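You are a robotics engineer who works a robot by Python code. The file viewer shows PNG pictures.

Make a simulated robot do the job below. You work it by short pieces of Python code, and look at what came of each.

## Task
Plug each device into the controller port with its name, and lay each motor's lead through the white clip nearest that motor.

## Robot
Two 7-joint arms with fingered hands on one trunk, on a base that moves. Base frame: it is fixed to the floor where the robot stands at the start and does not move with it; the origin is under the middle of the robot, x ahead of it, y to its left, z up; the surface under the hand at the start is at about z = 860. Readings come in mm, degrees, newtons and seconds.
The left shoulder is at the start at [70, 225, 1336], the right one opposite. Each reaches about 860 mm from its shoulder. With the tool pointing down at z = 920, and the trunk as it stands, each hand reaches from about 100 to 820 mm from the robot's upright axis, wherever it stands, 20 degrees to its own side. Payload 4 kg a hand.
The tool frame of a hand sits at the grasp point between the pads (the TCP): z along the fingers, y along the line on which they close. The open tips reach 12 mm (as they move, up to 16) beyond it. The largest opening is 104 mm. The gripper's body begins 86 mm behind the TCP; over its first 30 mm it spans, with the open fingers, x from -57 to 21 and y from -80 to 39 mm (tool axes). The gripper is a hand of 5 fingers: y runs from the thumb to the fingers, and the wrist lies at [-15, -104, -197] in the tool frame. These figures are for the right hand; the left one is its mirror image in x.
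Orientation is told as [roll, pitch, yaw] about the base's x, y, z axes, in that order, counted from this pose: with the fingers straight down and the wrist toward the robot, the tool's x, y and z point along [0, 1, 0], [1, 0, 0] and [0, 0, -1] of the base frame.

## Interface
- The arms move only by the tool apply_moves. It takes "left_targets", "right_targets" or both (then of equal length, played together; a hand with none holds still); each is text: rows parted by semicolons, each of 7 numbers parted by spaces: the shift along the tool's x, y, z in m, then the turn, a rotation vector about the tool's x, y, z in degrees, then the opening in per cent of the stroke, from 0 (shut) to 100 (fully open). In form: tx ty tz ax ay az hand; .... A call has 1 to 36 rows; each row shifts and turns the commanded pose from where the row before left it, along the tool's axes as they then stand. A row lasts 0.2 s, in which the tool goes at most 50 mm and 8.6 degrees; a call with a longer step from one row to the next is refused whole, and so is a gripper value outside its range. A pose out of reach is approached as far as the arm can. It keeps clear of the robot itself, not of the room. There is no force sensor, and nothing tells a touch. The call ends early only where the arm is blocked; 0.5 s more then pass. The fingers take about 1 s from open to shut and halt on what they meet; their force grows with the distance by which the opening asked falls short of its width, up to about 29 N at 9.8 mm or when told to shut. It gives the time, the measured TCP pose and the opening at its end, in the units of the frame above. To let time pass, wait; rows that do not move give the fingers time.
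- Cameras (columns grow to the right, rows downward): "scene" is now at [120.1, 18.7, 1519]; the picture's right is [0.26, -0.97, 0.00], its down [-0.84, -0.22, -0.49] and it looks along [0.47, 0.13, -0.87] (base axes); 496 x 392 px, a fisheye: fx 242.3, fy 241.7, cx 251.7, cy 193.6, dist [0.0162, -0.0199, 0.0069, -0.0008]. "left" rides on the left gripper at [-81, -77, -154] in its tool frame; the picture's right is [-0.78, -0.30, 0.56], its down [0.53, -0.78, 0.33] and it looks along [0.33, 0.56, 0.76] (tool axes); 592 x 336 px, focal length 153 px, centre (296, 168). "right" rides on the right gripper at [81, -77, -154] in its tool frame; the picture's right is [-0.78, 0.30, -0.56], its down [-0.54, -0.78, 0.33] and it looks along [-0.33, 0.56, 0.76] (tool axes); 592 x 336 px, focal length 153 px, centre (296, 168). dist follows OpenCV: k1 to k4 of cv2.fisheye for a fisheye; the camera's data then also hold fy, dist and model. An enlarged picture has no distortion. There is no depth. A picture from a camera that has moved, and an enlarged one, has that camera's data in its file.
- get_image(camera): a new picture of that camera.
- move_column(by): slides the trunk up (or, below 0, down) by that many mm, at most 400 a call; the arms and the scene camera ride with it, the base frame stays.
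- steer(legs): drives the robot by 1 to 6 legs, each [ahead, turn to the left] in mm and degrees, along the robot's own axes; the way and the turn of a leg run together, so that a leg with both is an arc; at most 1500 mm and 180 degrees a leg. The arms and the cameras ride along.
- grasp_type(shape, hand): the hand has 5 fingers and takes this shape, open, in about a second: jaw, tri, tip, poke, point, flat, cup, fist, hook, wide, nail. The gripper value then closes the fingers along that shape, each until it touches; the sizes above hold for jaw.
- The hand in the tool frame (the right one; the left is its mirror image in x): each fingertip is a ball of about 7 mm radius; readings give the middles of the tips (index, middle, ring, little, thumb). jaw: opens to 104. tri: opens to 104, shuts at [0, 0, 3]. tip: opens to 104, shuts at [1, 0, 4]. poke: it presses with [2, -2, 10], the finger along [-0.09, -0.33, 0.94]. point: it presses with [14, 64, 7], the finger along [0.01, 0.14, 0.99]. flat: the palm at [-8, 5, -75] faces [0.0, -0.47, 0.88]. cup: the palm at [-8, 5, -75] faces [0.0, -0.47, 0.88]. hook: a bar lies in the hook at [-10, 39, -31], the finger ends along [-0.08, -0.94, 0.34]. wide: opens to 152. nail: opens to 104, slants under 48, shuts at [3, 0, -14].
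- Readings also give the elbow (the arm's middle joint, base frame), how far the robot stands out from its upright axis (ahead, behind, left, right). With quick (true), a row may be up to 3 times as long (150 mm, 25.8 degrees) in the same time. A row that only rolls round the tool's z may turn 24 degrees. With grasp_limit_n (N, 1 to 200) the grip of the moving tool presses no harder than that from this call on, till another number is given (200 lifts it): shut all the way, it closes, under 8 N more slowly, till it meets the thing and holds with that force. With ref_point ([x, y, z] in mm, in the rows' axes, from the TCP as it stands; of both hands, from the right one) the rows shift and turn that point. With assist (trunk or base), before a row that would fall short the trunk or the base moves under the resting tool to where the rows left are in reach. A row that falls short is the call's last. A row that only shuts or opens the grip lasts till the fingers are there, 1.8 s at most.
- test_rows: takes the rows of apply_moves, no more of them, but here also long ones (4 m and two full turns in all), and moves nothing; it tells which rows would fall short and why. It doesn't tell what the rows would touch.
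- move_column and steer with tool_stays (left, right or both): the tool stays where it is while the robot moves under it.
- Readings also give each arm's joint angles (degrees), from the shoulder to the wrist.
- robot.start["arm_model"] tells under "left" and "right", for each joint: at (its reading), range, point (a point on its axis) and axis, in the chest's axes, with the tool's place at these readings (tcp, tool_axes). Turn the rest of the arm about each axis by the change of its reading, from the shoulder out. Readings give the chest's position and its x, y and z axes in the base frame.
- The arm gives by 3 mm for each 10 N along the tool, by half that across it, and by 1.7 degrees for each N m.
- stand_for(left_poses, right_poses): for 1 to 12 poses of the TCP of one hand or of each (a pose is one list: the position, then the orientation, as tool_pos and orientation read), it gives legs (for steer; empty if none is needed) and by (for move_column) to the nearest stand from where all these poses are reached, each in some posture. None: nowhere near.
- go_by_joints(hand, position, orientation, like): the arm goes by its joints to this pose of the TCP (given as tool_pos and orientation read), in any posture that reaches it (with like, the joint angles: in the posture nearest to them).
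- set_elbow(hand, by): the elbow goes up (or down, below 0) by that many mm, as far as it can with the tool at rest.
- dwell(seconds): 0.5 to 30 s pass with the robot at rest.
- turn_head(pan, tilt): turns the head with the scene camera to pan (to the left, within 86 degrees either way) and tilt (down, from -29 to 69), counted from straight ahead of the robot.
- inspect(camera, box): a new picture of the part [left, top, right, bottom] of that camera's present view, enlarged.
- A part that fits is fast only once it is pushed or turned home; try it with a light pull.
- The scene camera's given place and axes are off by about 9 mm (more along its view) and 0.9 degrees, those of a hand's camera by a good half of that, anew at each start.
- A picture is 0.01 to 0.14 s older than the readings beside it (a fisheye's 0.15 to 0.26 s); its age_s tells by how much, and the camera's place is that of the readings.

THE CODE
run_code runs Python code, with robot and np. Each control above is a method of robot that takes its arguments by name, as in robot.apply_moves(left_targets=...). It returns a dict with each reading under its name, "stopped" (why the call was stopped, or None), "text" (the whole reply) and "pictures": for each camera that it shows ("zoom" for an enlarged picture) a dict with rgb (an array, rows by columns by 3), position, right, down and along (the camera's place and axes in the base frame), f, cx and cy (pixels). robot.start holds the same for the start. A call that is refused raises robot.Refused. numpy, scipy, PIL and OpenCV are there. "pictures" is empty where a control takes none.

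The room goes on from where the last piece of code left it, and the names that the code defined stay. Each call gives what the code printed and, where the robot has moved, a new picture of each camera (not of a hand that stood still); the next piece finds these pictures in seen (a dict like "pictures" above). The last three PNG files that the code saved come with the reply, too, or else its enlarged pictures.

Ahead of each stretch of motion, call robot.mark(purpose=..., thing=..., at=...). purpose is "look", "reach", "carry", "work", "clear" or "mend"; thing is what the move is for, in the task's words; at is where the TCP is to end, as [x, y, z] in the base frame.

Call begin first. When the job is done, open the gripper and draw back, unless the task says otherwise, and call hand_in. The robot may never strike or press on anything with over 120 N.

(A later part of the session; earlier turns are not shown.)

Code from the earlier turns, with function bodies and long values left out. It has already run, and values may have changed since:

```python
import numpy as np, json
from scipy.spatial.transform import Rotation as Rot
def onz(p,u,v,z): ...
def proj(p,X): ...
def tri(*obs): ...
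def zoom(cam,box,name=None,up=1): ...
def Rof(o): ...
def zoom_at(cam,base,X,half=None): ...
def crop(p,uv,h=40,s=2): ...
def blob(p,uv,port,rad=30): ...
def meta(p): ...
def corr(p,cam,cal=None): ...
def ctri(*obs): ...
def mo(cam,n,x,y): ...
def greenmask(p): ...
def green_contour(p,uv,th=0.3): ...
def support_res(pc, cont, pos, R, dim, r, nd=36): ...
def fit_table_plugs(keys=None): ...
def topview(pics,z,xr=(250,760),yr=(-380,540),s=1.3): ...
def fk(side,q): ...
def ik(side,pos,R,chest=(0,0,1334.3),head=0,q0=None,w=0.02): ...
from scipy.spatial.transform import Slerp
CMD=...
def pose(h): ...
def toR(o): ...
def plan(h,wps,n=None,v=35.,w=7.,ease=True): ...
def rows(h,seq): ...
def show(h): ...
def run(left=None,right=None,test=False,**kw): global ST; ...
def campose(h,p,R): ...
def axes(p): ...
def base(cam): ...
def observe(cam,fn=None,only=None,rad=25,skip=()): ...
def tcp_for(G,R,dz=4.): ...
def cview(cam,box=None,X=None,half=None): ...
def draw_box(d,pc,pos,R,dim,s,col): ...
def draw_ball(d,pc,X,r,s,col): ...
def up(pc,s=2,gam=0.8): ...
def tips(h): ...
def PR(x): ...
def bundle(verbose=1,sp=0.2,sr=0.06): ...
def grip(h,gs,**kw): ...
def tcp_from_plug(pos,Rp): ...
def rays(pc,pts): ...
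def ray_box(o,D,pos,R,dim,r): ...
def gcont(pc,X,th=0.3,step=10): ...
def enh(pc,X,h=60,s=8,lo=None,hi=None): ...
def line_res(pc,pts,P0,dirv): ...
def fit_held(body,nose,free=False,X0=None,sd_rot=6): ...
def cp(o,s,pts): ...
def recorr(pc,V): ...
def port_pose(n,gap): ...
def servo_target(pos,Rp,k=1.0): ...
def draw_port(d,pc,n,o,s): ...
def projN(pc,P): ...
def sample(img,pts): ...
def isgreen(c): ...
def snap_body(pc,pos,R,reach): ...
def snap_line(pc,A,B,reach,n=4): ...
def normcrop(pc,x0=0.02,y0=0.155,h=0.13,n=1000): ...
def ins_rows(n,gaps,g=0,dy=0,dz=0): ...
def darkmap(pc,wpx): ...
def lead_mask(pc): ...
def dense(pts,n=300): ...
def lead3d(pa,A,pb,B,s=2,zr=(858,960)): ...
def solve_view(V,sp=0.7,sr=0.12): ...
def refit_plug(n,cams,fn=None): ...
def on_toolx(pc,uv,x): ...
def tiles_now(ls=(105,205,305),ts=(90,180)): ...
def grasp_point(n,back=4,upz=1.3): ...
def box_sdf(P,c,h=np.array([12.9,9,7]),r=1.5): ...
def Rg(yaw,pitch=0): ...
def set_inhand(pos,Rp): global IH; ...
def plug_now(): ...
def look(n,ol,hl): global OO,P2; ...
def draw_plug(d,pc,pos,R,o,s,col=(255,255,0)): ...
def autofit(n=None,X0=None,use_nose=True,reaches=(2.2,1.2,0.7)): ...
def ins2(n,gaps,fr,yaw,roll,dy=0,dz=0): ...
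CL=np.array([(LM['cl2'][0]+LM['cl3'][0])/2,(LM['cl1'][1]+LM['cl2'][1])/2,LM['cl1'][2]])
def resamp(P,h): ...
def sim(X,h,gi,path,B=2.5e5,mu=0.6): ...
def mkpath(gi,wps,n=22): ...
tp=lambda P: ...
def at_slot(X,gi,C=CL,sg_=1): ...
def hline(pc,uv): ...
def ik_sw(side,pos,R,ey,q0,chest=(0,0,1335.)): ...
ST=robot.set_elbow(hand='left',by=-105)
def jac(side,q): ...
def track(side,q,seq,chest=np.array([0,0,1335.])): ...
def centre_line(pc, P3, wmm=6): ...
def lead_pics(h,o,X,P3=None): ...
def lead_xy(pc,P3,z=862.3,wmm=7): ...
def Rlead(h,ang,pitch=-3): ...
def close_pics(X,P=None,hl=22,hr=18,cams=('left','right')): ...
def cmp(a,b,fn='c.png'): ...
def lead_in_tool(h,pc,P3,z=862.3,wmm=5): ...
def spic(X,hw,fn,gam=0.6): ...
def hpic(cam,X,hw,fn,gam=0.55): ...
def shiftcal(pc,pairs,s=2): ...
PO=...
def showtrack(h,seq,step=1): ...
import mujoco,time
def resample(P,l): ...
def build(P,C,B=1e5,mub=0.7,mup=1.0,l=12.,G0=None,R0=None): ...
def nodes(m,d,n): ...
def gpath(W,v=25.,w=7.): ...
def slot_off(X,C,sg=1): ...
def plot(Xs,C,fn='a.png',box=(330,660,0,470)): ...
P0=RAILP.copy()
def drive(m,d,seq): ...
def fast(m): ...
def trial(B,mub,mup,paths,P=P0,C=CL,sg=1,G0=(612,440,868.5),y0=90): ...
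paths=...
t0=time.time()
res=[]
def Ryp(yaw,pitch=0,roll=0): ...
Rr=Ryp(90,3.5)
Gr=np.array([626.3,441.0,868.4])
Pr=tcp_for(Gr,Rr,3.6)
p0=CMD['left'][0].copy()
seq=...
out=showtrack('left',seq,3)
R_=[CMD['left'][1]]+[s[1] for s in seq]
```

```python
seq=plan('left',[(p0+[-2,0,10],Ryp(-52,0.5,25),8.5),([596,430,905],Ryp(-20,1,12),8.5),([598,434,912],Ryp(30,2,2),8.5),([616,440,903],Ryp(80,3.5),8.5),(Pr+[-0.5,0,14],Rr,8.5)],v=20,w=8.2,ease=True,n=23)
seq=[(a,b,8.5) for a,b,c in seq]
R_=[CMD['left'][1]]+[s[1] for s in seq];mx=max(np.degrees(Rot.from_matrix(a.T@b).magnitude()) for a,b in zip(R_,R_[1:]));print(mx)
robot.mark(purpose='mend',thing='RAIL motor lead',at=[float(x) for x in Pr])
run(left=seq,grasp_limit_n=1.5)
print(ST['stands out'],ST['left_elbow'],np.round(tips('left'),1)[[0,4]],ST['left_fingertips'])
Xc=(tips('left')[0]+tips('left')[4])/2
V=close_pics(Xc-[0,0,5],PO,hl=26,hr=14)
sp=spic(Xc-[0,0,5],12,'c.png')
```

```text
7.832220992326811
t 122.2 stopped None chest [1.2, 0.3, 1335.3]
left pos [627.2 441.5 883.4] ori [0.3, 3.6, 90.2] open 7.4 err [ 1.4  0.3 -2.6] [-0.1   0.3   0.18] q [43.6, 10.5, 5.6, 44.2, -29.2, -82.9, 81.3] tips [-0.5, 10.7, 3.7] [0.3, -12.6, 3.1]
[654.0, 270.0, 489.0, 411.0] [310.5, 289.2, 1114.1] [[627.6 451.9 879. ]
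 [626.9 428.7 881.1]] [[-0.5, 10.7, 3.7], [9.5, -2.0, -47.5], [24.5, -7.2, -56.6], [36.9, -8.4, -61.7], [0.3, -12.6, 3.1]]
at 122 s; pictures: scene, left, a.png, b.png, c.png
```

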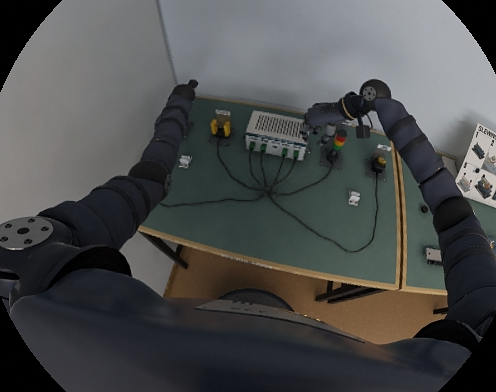

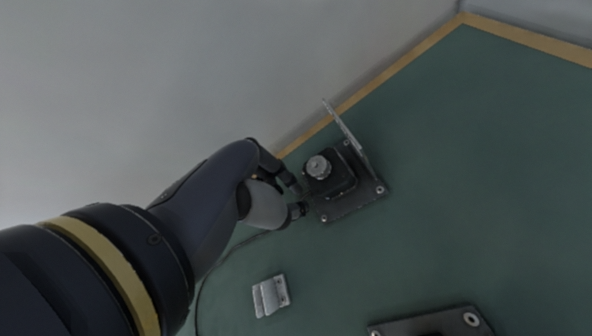

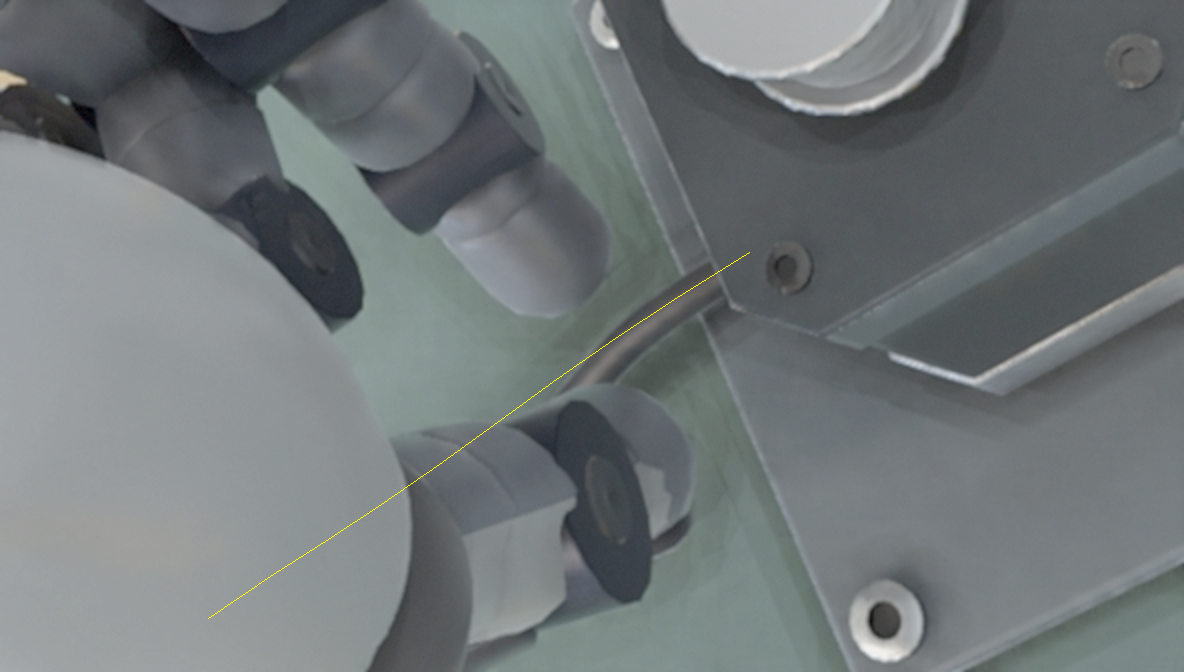

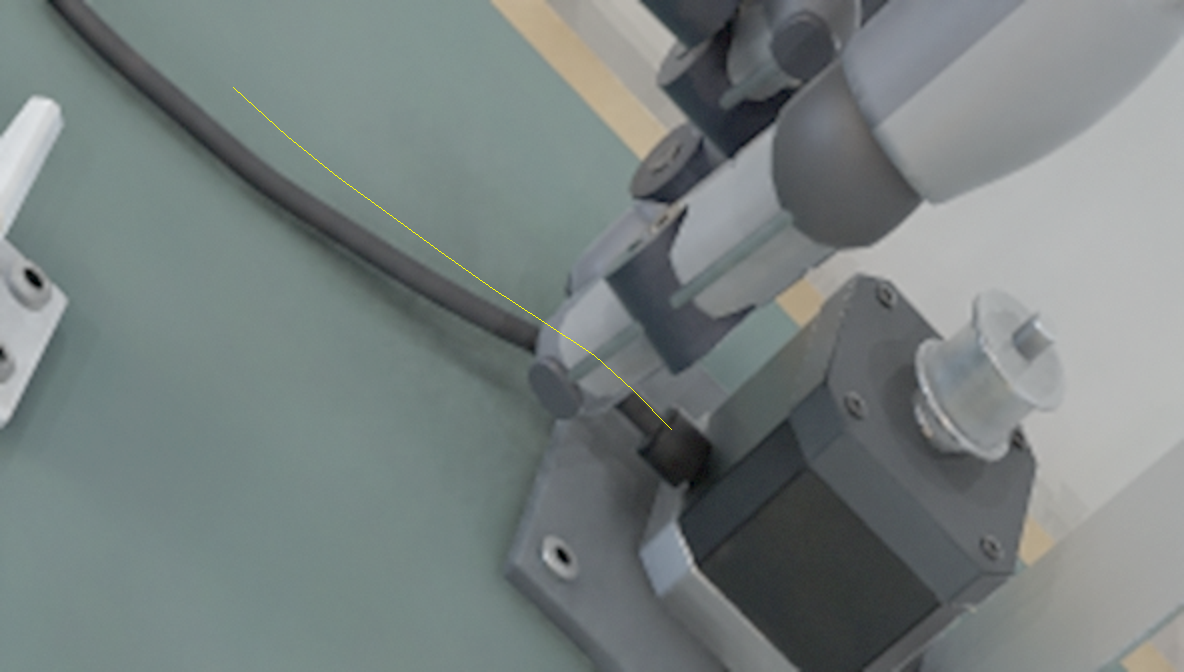

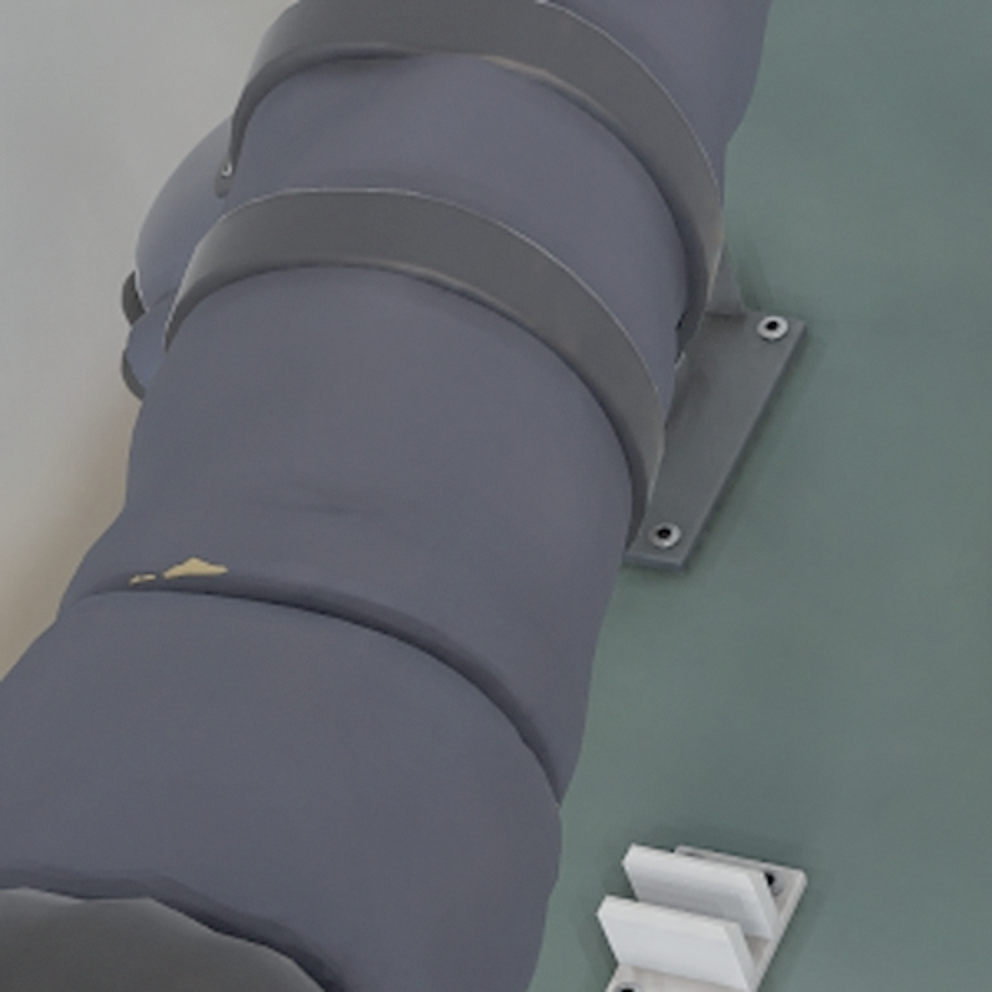

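```python
pl=V['left']
print('edge',[np.round(onz(pl,u/2,v/2,863),1) for u,v in ((572,10),(700,315),(850,668))],'screw',onz(pl,886/2,620/2,866.2))
rr=shiftcal(V['right'],[('r2',(559,555)),('cl3',(-8,360))][:1])
ll=shiftcal(pl,[('r2',(886,620))])
Al=[(715,283),(680,303),(650,323),(620,349),(590,378)]
Br=[(660,433),(630,405),(585,368),(535,338),(490,316),(440,291),(380,256),(320,218),(260,175),(200,128)]
print(np.round(lead3d(ll,Al,rr,Br,zr=(860,885)),1))
im,d=up(pl,2,0.55);t=tips('left');draw_ball(d,pl,t[0],7,2,(255,0,0));draw_ball(d,pl,t[4],8.3,2,(255,0,0))
for tt,r in ((t[0],7),(t[4],8.3)): draw_ball(d,pl,tt+[0,0,-11.7],r,2,(0,255,255))
im.save('a.png')
```

```text
edge [array([633.3, 480.8, 863. ]), array([633.3, 442.4, 863. ]), array([633.4, 405.5, 863. ])] screw [639.77319798 407.27706078 866.2       ]
shift [[-7.5, 0.5]]
shift [[6.7, 2.7]]
[[638.8 442.  872.5   0.4]
 [634.4 442.3 872.    0.3]
 [630.4 442.3 871.5   0.4]
 [626.  441.8 870.8   0.3]
 [621.1 441.3 869.5   0.3]]
at 122 s; pictures: a.png
```

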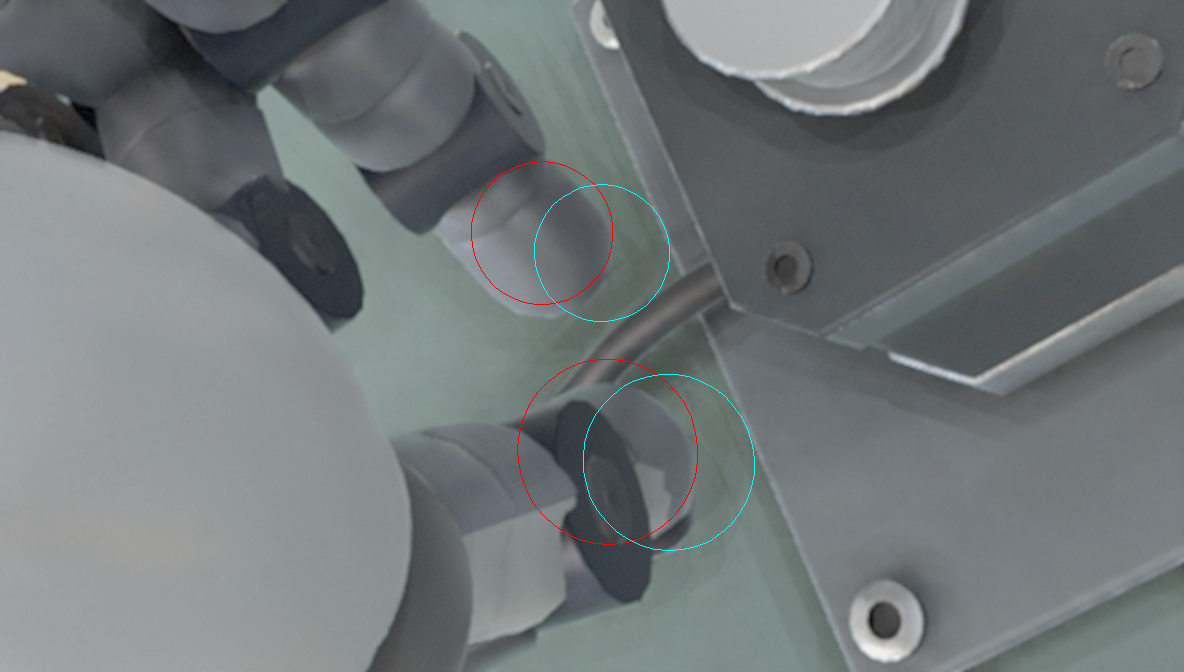

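```python
ref_left=zoom('left',[270,175,340,215])
p0=CMD['left'][0].copy();Pq=p0+[0.3,1.3,-12.7]
run(left=[(p0+[0.1,1.0,-4],Rr,8.5),(p0+[0.3,1.3,-9],Rr,8.5),(p0+[0.3,1.3,-11.7],Rr,8.5),(Pq,Rr,8.5)])
print(np.round(tips('left'),1)[[0,4]],ST['left_fingertips'])
Xc=(tips('left')[0]+tips('left')[4])/2
V=close_pics(Xc,None,hl=22,hr=12)
now_left=zoom('left',[270,175,340,215]);cmp(ref_left,now_left)
```

```text
t 123.0 stopped None chest [-0.1, 0.1, 1336.0]
left pos [625.2 442.5 873.1] ori [0.1, 3.5, 90.1] open 7.8 err [-0.9 -0.  -0.2] [-0.    0.1   0.09] q [44.1, 10.7, 5.5, 41.1, -29.4, -80.6, 82.5] tips [-0.5, 10.7, 3.7] [0.3, -12.6, 3.1]
[[625.7 453.  868.8]
 [624.9 429.7 870.8]] [[-0.5, 10.7, 3.7], [9.5, -2.0, -47.5], [24.5, -7.2, -56.6], [36.9, -8.4, -61.7], [0.3, -12.6, 3.1]]
at 123 s; pictures: scene, left, a.png, b.png, c.png
```

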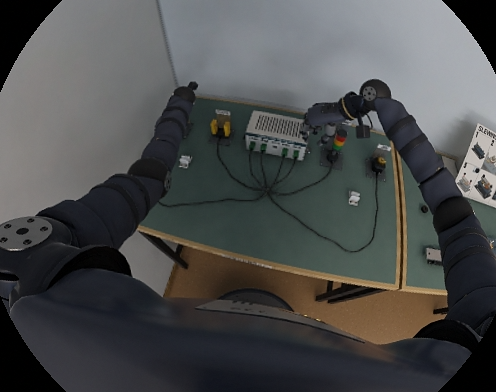

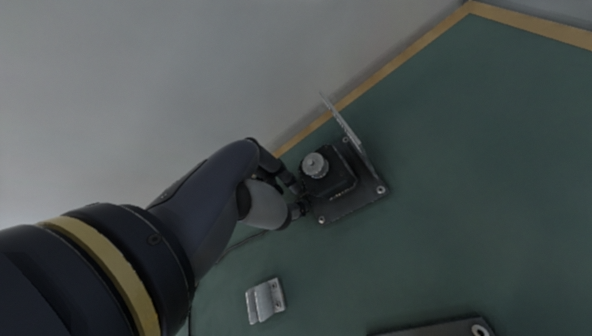

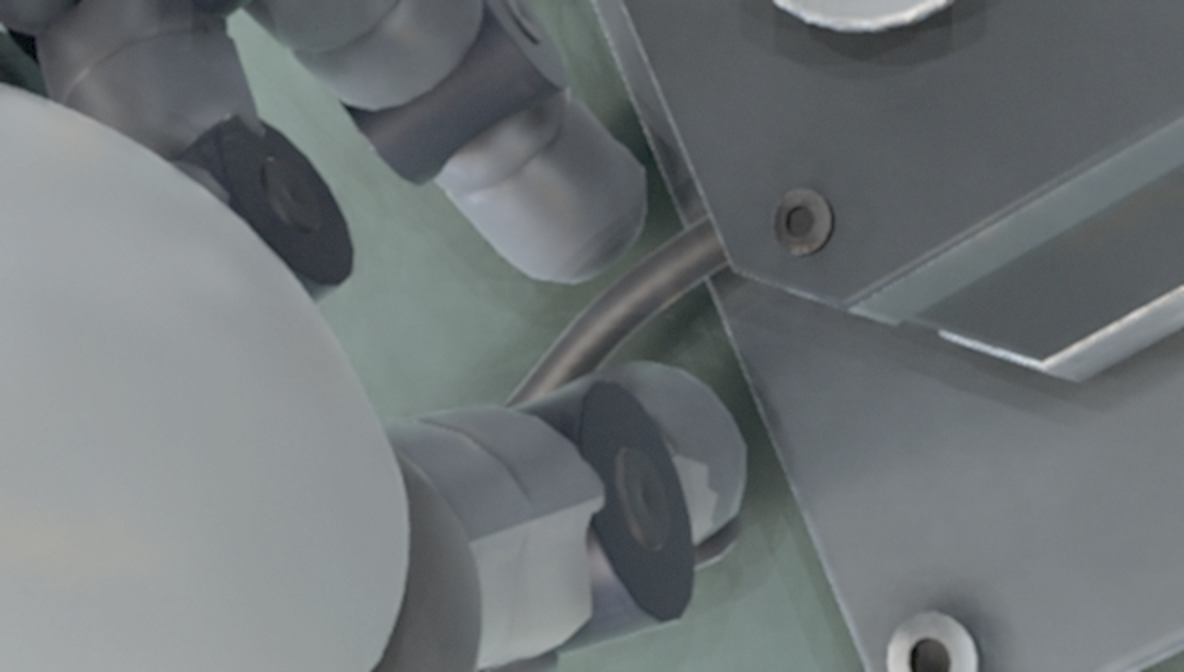

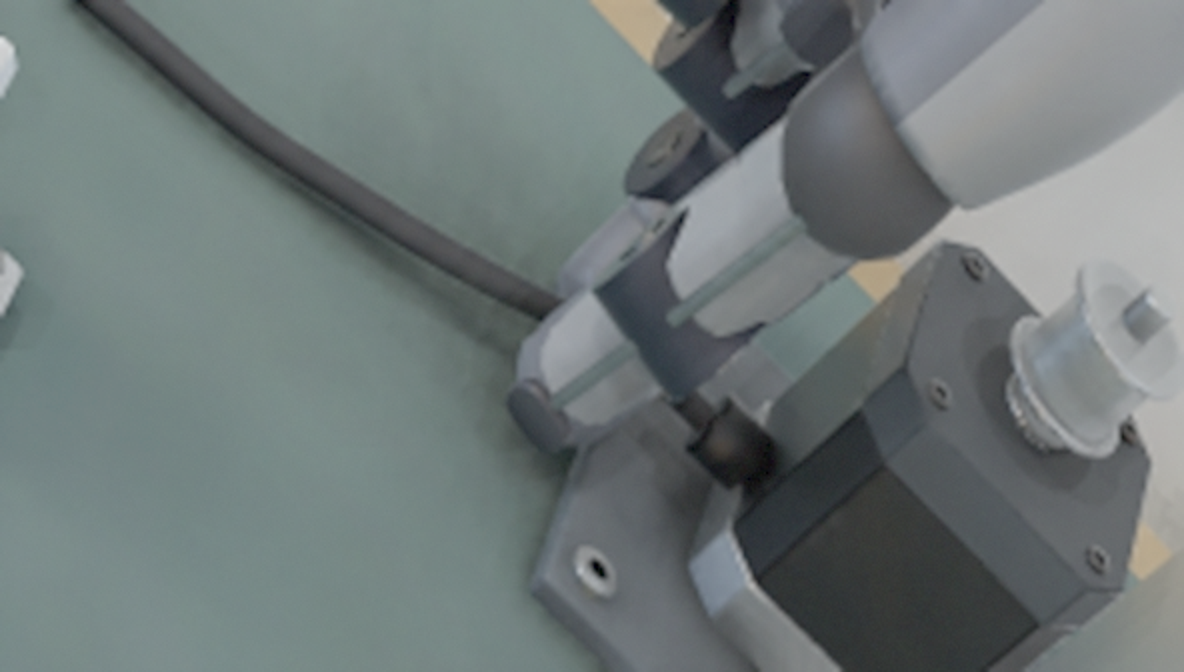

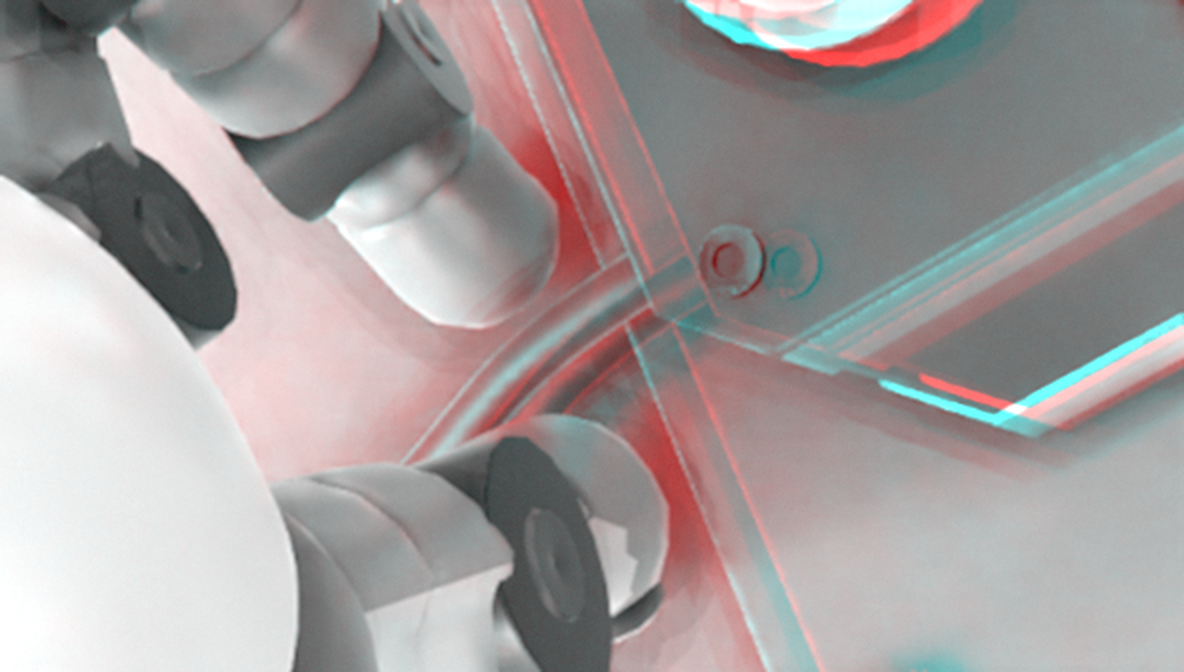

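```python
Pq=Pq+[1.0,0,-1.7]
run(left=[(Pq,Rr,8.5)])
print(np.round(tips('left'),1)[[0,4]],ST['left_fingertips'])
Xc=(tips('left')[0]+tips('left')[4])/2
V=close_pics(Xc+[0,-3,0],None,hl=24,hr=12)
now_left=zoom('left',[270,175,340,215]);cmp(ref_left,now_left)
```

```text
t 123.6 stopped None chest [-1.4, -1.8, 1336.4]
left pos [625.3 442.6 873.2] ori [0.0, 3.3, 90.2] open 8.0 err [-1.8  0.1  1.6] [0.2 0.  0.2] q [44.5, 10.7, 5.3, 40.0, -29.7, -80.1, 82.9] tips [-0.5, 10.7, 3.7] [0.3, -12.6, 3.1]
[[625.8 453.1 868.9]
 [625.  429.8 870.8]] [[-0.5, 10.7, 3.7], [9.5, -2.0, -47.5], [24.5, -7.2, -56.6], [36.9, -8.4, -61.7], [0.3, -12.6, 3.1]]
at 124 s; pictures: scene, a.png, b.png, c.png
```

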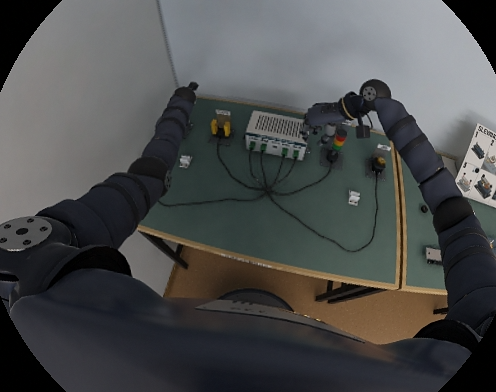

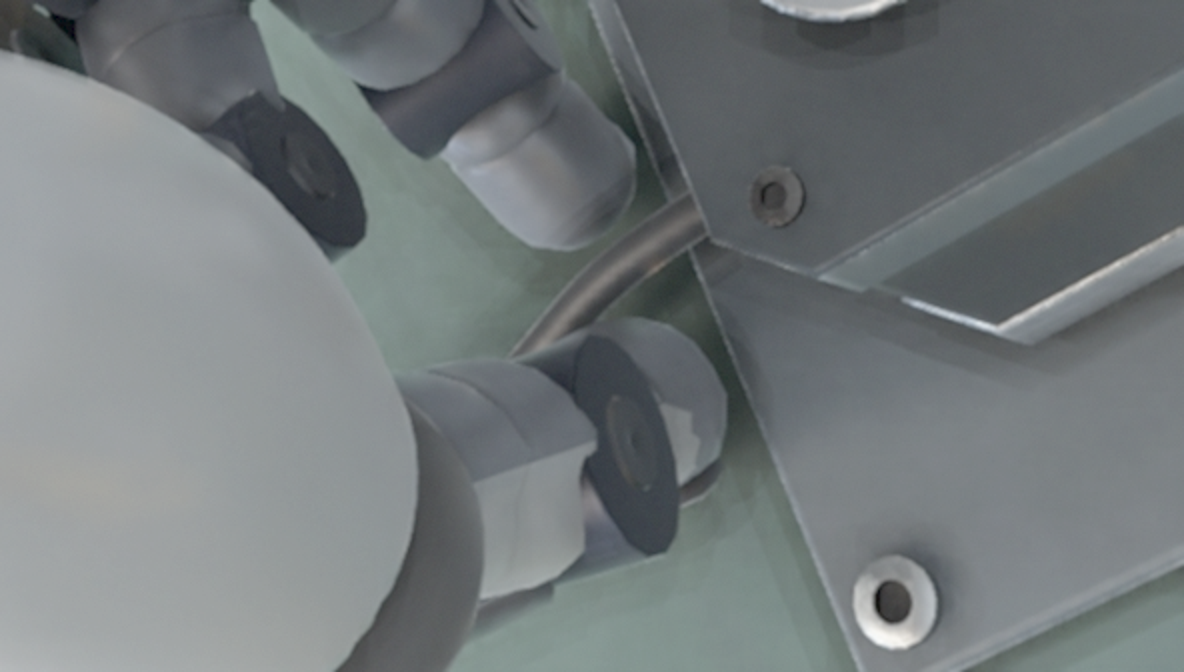

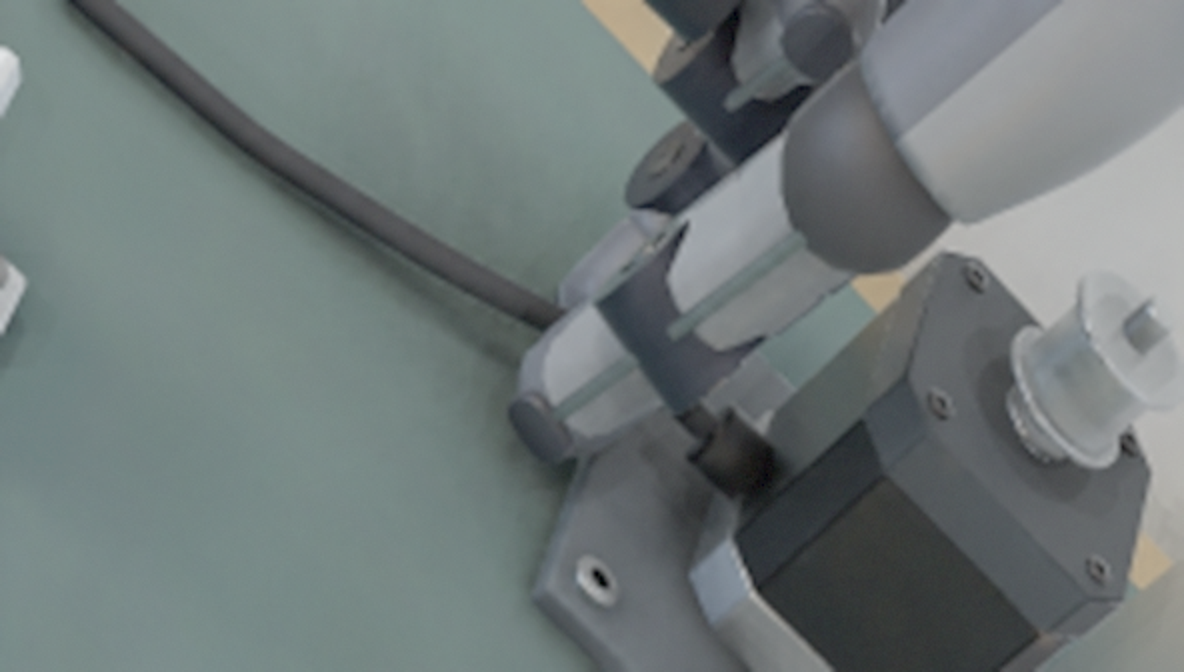

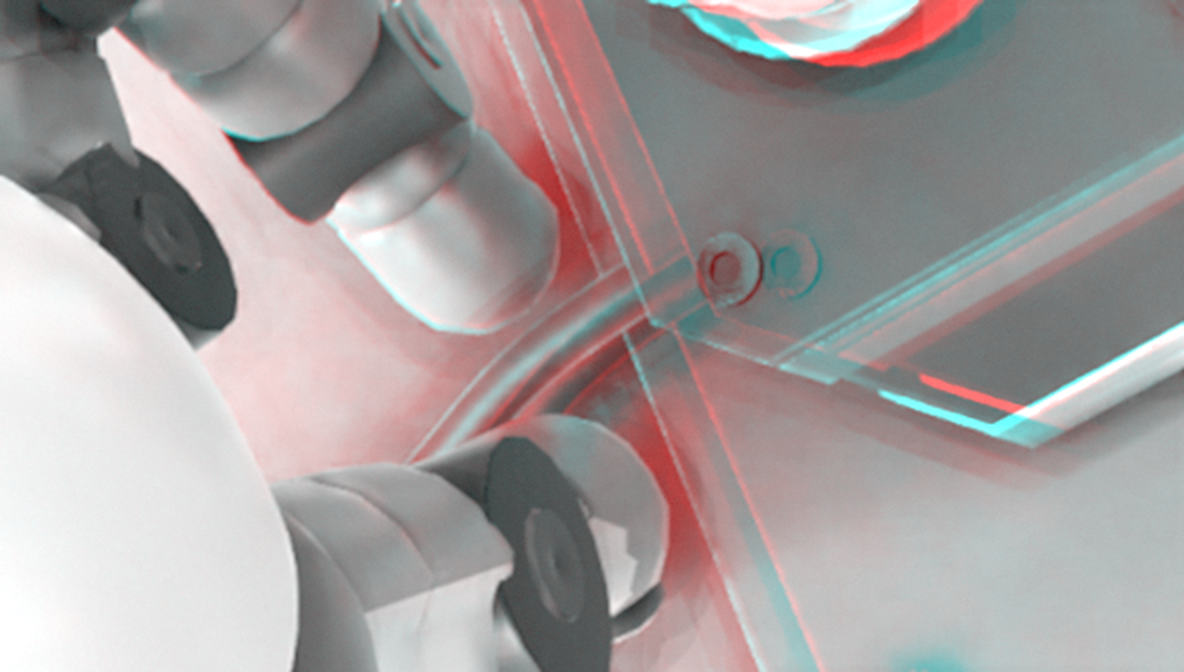

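```python
Rr2=Ryp(90,1.5)
Pq=Pq+[0,0,-0.1]
run(left=[(Pq,Rr2,8.5),(Pq,Rr2,1.6),(Pq,Rr2,1.6)],grasp_limit_n=2.2)
print(np.round(tips('left'),1)[[0,4]],ST['left_fingertips'])
Xc=(tips('left')[0]+tips('left')[4])/2
V=close_pics(Xc+[0,-3,0],None,hl=24,hr=12)
now_left=zoom('left',[270,175,340,215]);cmp(ref_left,now_left)
```

```text
t 125.1 stopped None chest [-1.1, -1.6, 1336.3]
left pos [625.7 442.5 873. ] ori [-0.2, 1.4, 89.8] open 0.0 err [-1.4 -0.   1.5] [ 0.1  -0.2  -0.19] q [43.8, 10.4, 4.3, 40.9, -31.0, -79.9, 83.8] tips [-1.2, 7.3, 5.7] [0.7, -6.7, 3.9]
[[626.9 449.7 867.1]
 [625.  435.7 869.3]] [[-1.2, 7.3, 5.7], [9.8, -3.8, -50.2], [25.0, -6.9, -58.3], [36.3, -8.7, -63.8], [0.7, -6.7, 3.9]]
at 125 s; pictures: scene, left, a.png, b.png, c.png
```

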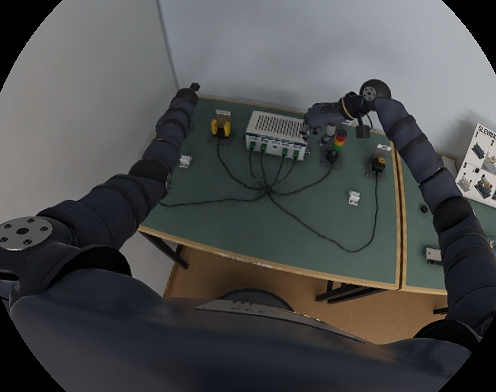

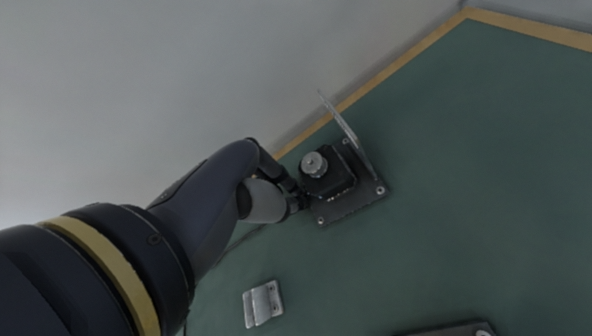

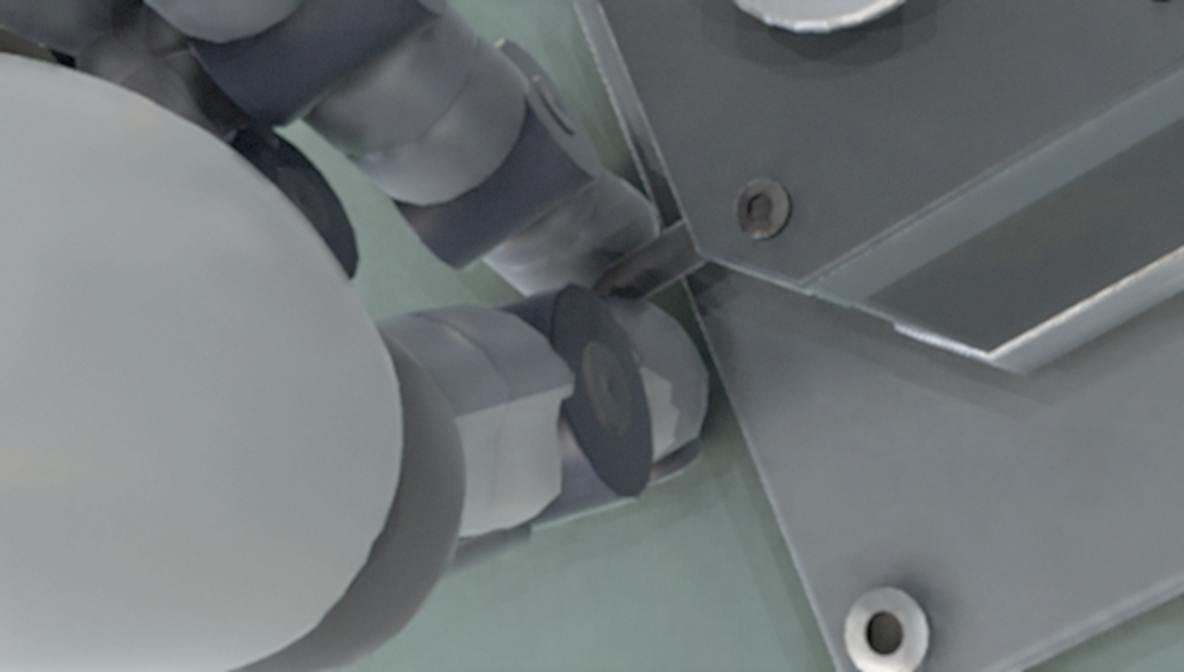

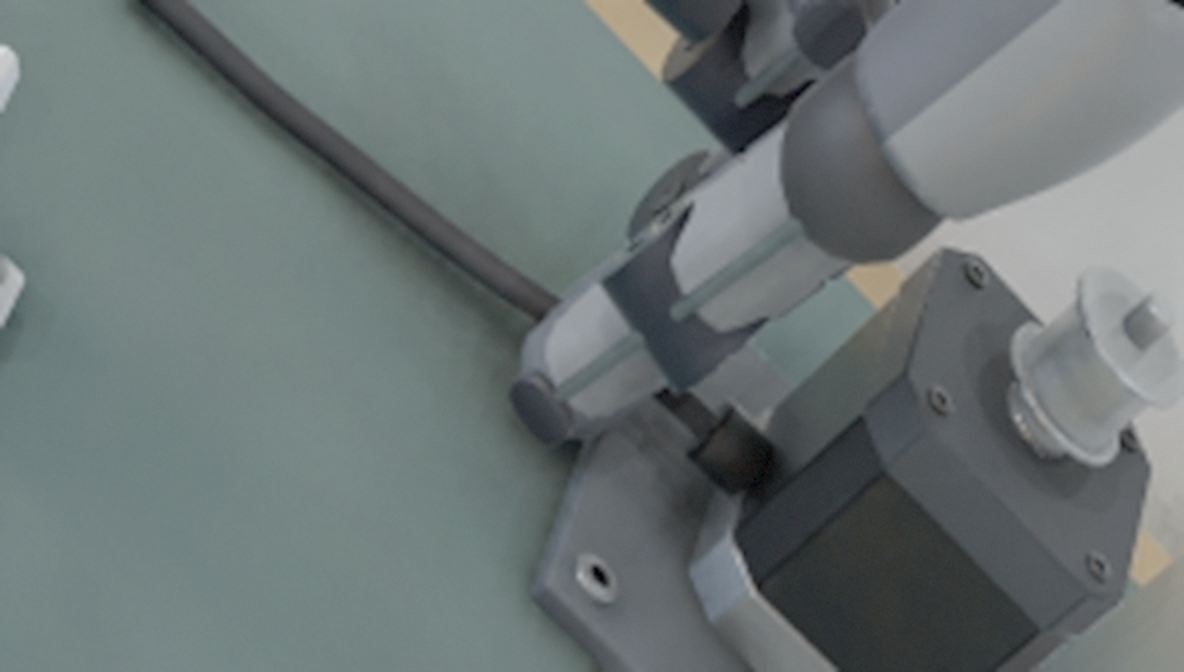

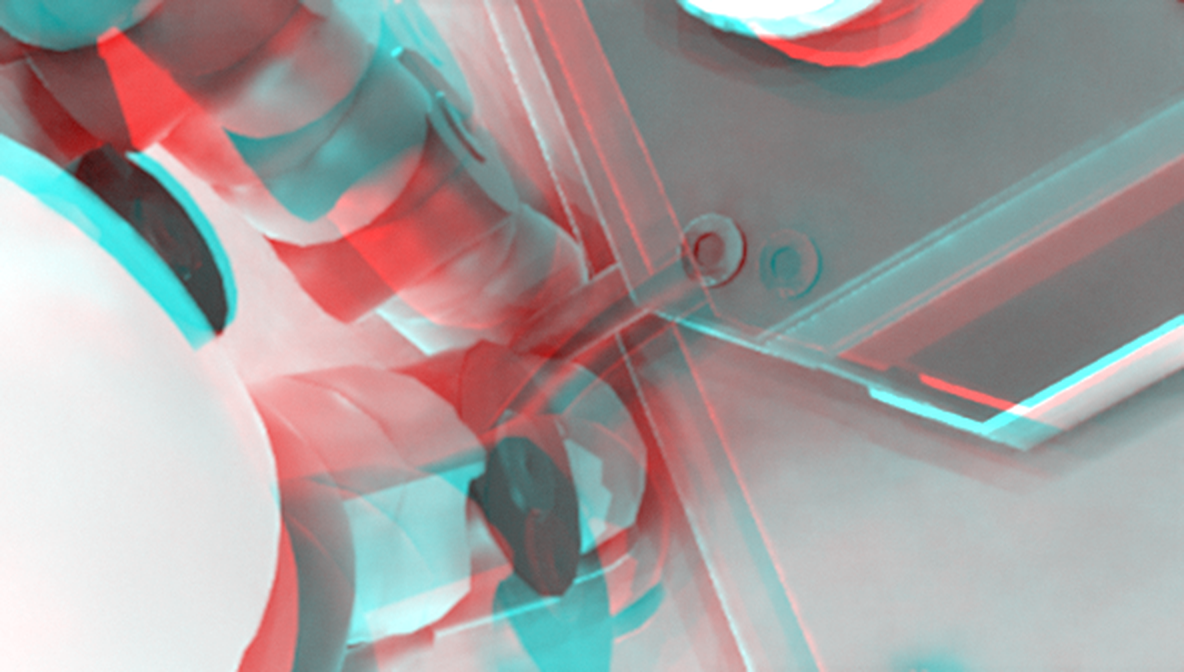

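```python
robot.mark(purpose='work',thing='RAIL motor lead',at=[float(x) for x in Pq+[-22,-1,2.5]])
seq=[(Pq+d,Rr2,1.6) for d in ([-3,0,1.2],[-9,-0.3,1.8],[-16,-0.7,2.2],[-22,-1,2.5])]
run(left=seq,grasp_limit_n=1.5)
print(np.round(tips('left'),1)[[0,4]],ST['left_fingertips'])
Xc=(tips('left')[0]+tips('left')[4])/2
V=close_pics(Xc+[0,-3,0],None,hl=24,hr=14)
```

```text
t 126.4 stopped None chest [1.3, -0.3, 1336.3]
left pos [609.8 440.4 874. ] ori [-0.5, 1.7, 89.8] open 0.0 err [ 4.7 -1.1  0. ] [-0.2  -0.5  -0.19] q [38.2, 10.2, 5.3, 51.0, -30.1, -83.6, 81.5] tips [-0.9, 6.1, 4.4] [-6.2, -6.1, 3.5]
[[610.8 446.4 869.4]
 [616.  434.2 870.7]] [[-0.9, 6.1, 4.4], [9.8, -3.8, -50.2], [25.2, -6.0, -57.7], [36.7, -7.5, -65.1], [-6.2, -6.1, 3.5]]
at 127 s; pictures: scene, left, a.png, b.png
```

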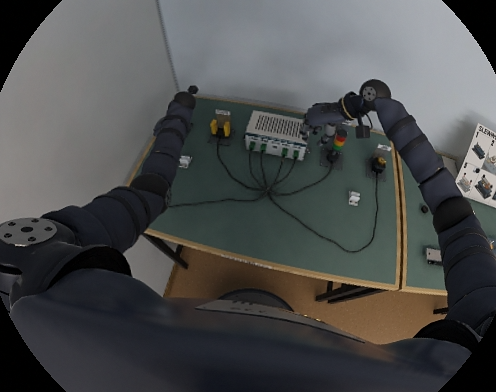

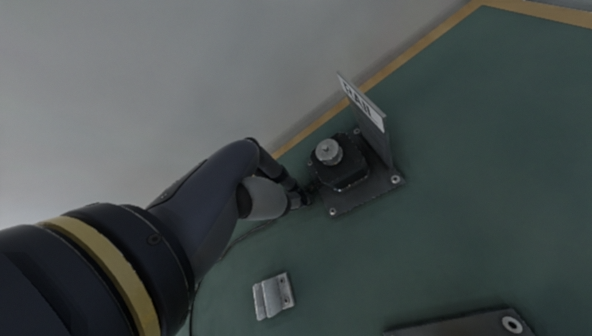

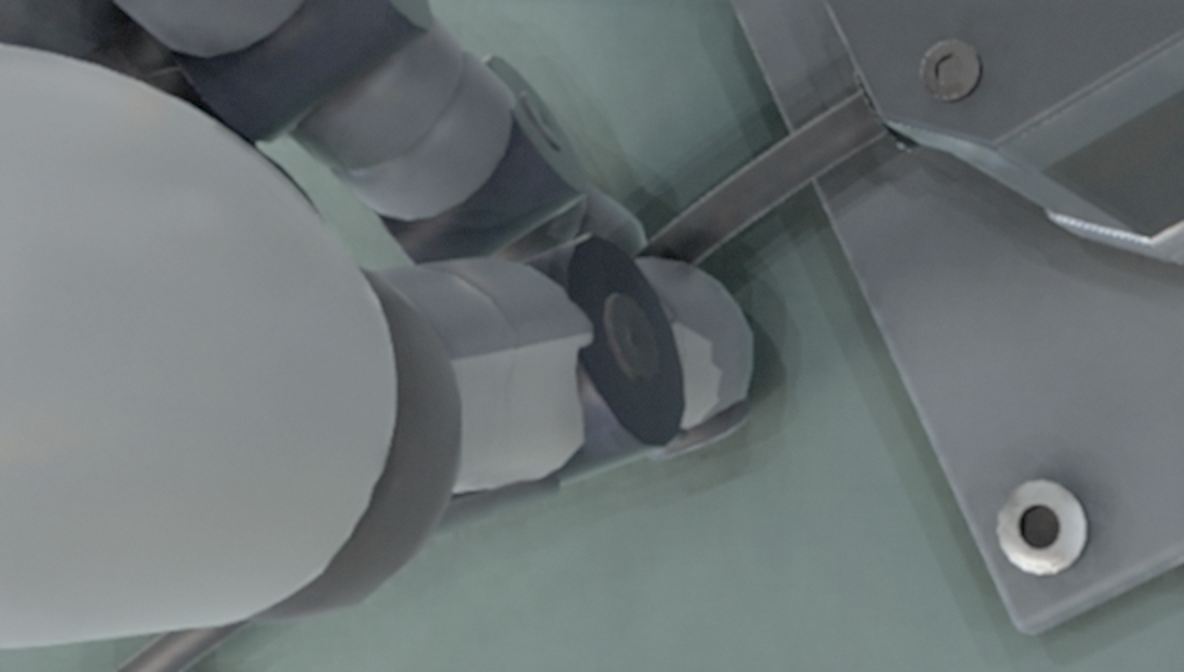

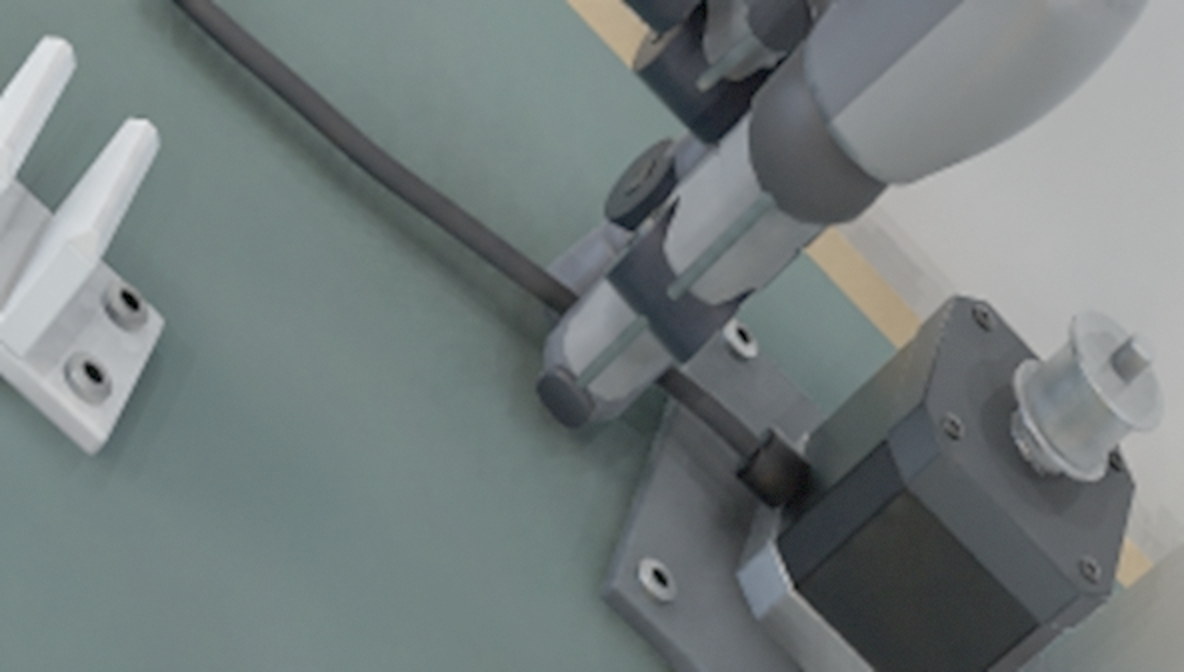

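```python
TFR=np.array([657.5,427.2,904.7])
rr=shiftcal(V['right'],[('r2',(657,578)),('r1',(740,339)),('cl3',(89,377)),(TFR,(952,426))])
ll=shiftcal(V['left'],[('r2',(1041,526)),(TFR,(951,69))])
Al=[(860,118),(800,158),(740,200),(690,238),(668,255)]
Br=[(760,458),(715,420),(670,380),(620,341),(572,303),(520,266),(450,218),(380,165),(300,100),(230,40)]
print(np.round(lead3d(ll,Al,rr,Br,zr=(860,890)),1))
print(np.round(lead3d(ll,[(200,635),(150,662)],rr,Br+[(190,5)],zr=(860,890)),1))
for pc,fn in ((ll,'a.png'),(rr,'b.png')):
    im,d=up(pc,2,0.5);t=tips('left');draw_ball(d,pc,t[0],7,2,(255,0,0));draw_ball(d,pc,t[4],8.3,2,(255,0,0));im.save(fn)
print(ST['text'])
```

```text
shift [[-4.5, -2.7], [-4.5, -1.4], [-5.0, -0.9], [-3.1, -2.9]]
shift [[16.8, -3.6], [19.8, -5.4]]
[[640.8 442.7 872.    0.2]
 [634.4 442.6 871.5   0.4]
 [627.8 442.3 871.2   0.3]
 [622.  441.9 870.8   0.2]
 [619.4 441.7 870.5   0.2]]
[[556.1 435.4 864.8   0.5]
 [548.6 436.  863.8   0.4]]
time: 126.4
left_tool_pos: [609.8, 440.4, 874.0]
left_orientation: [-0.5, 1.7, 89.8]
left_opening: 0.0
left_shape: tip
left_fingertips: [[-0.9, 6.1, 4.4], [9.8, -3.8, -50.2], [25.2, -6.0, -57.7], [36.7, -7.5, -65.1], [-6.2, -6.1, 3.5]]
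left_joint angles: [38.2, 10.2, 5.3, 51.0, -30.1, -83.6, 81.5]
left_elbow: [286.8, 284.2, 1093.6]
right_tool_pos: [585.0, -36.3, 1021.3]
right_orientation: [-3.2, 0.2, 86.4]
right_opening: 18.5
right_shape: tip
right_fingertips: [[0.6, 17.0, 3.9], [-8.2, -4.1, -46.5], [-24.8, -6.8, -56.1], [-36.1, -8.4, -61.7], [-0.4, -17.6, 2.5]]
right_joint angles: [57.4, 21.4, -55.5, 75.4, 79.2, -72.3, -47.7]
right_elbow: [338.0, -333.2, 1174.5]
left joints allow a turn about the tool's z of: [140.0, -20.0]
trunk travel left (down, up): [-831.0, 109.0]
robot x, y, heading: [1.3, -2.6, -0.2]
stands out: [644.0, 270.0, 487.0, 411.0]
chest position: [1.3, -0.3, 1336.3]
chest axes: [[1.0, -0.0016, -0.0016], [0.0016, 1.0, 0.0], [0.0016, 0.0, 1.0]]
head pan, tilt: [14.8, 60.6]
at 127 s; pictures: a.png, b.png
```

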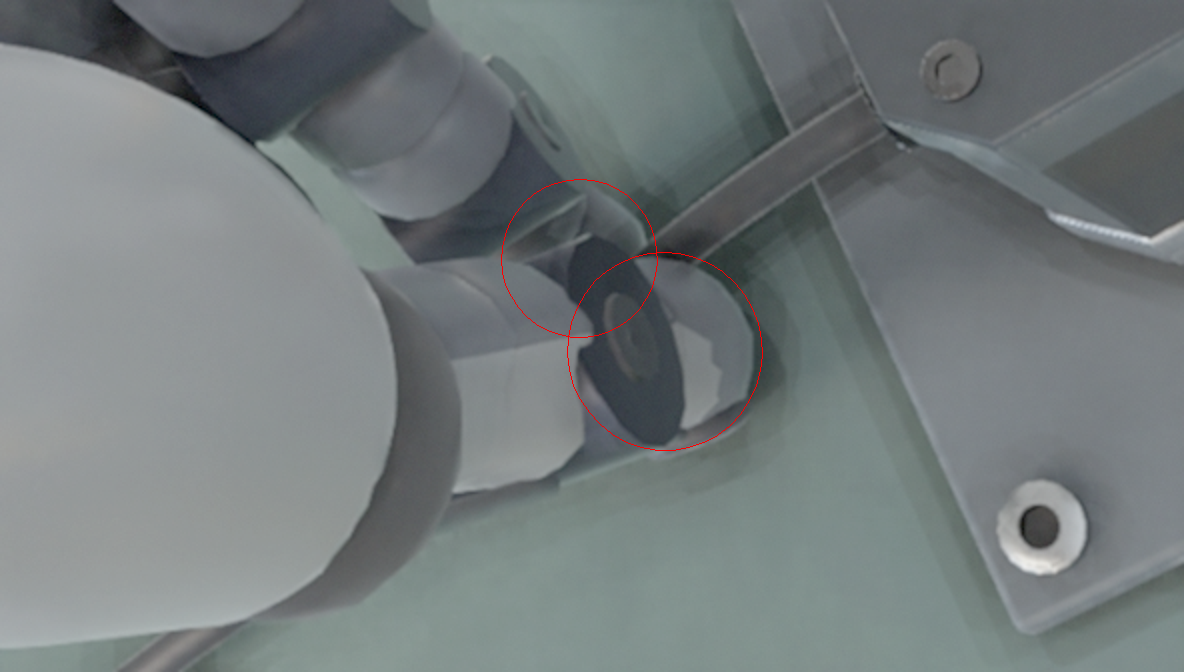

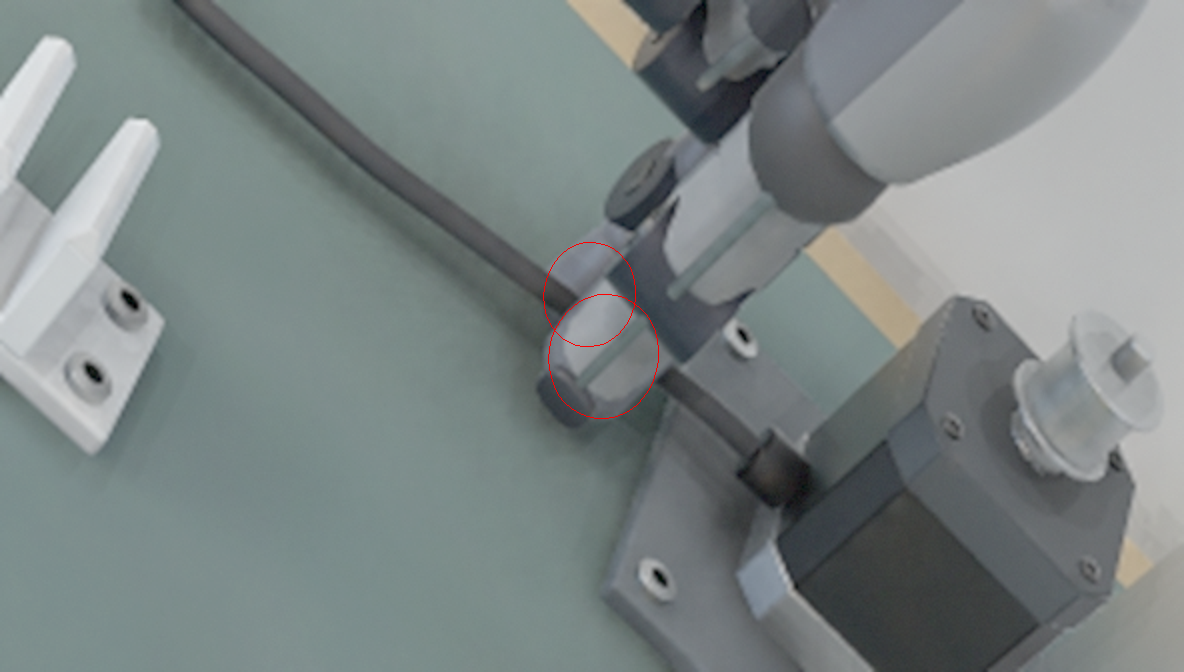

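```python
p0=CMD['left'][0].copy()
robot.mark(purpose='work',thing='RAIL motor lead',at=[float(x) for x in p0+[-26,-1,0]])
seq=[(p0+d,Rr2,1.6) for d in ([-4,0,0],[-11,-0.3,0],[-19,-0.7,0],[-26,-1,0])]
run(left=seq,grasp_limit_n=1)
print(np.round(tips('left'),1)[[0,4]],ST['left_fingertips'])
Xc=(tips('left')[0]+tips('left')[4])/2
V=close_pics(Xc+[10,-3,0],None,hl=28,hr=16)
```

```text
t 128.1 stopped None chest [2.7, 0.8, 1337.0]
left pos [584.8 440.4 873.7] ori [-0.6, 1.8, 89.7] open 0.0 err [ 5.7 -0.1 -0.3] [-0.3  -0.6  -0.28] q [32.2, 11.2, 4.2, 60.7, -27.4, -87.2, 80.5] tips [-2.1, 4.0, 3.3] [-14.1, -2.7, 3.5]
[[587.  444.3 870.3]
 [598.9 437.5 870.4]] [[-2.1, 4.0, 3.3], [8.7, -2.5, -48.9], [25.2, -6.0, -57.7], [36.4, -7.7, -64.6], [-14.1, -2.7, 3.5]]
at 128 s; pictures: scene, left, a.png, b.png
```

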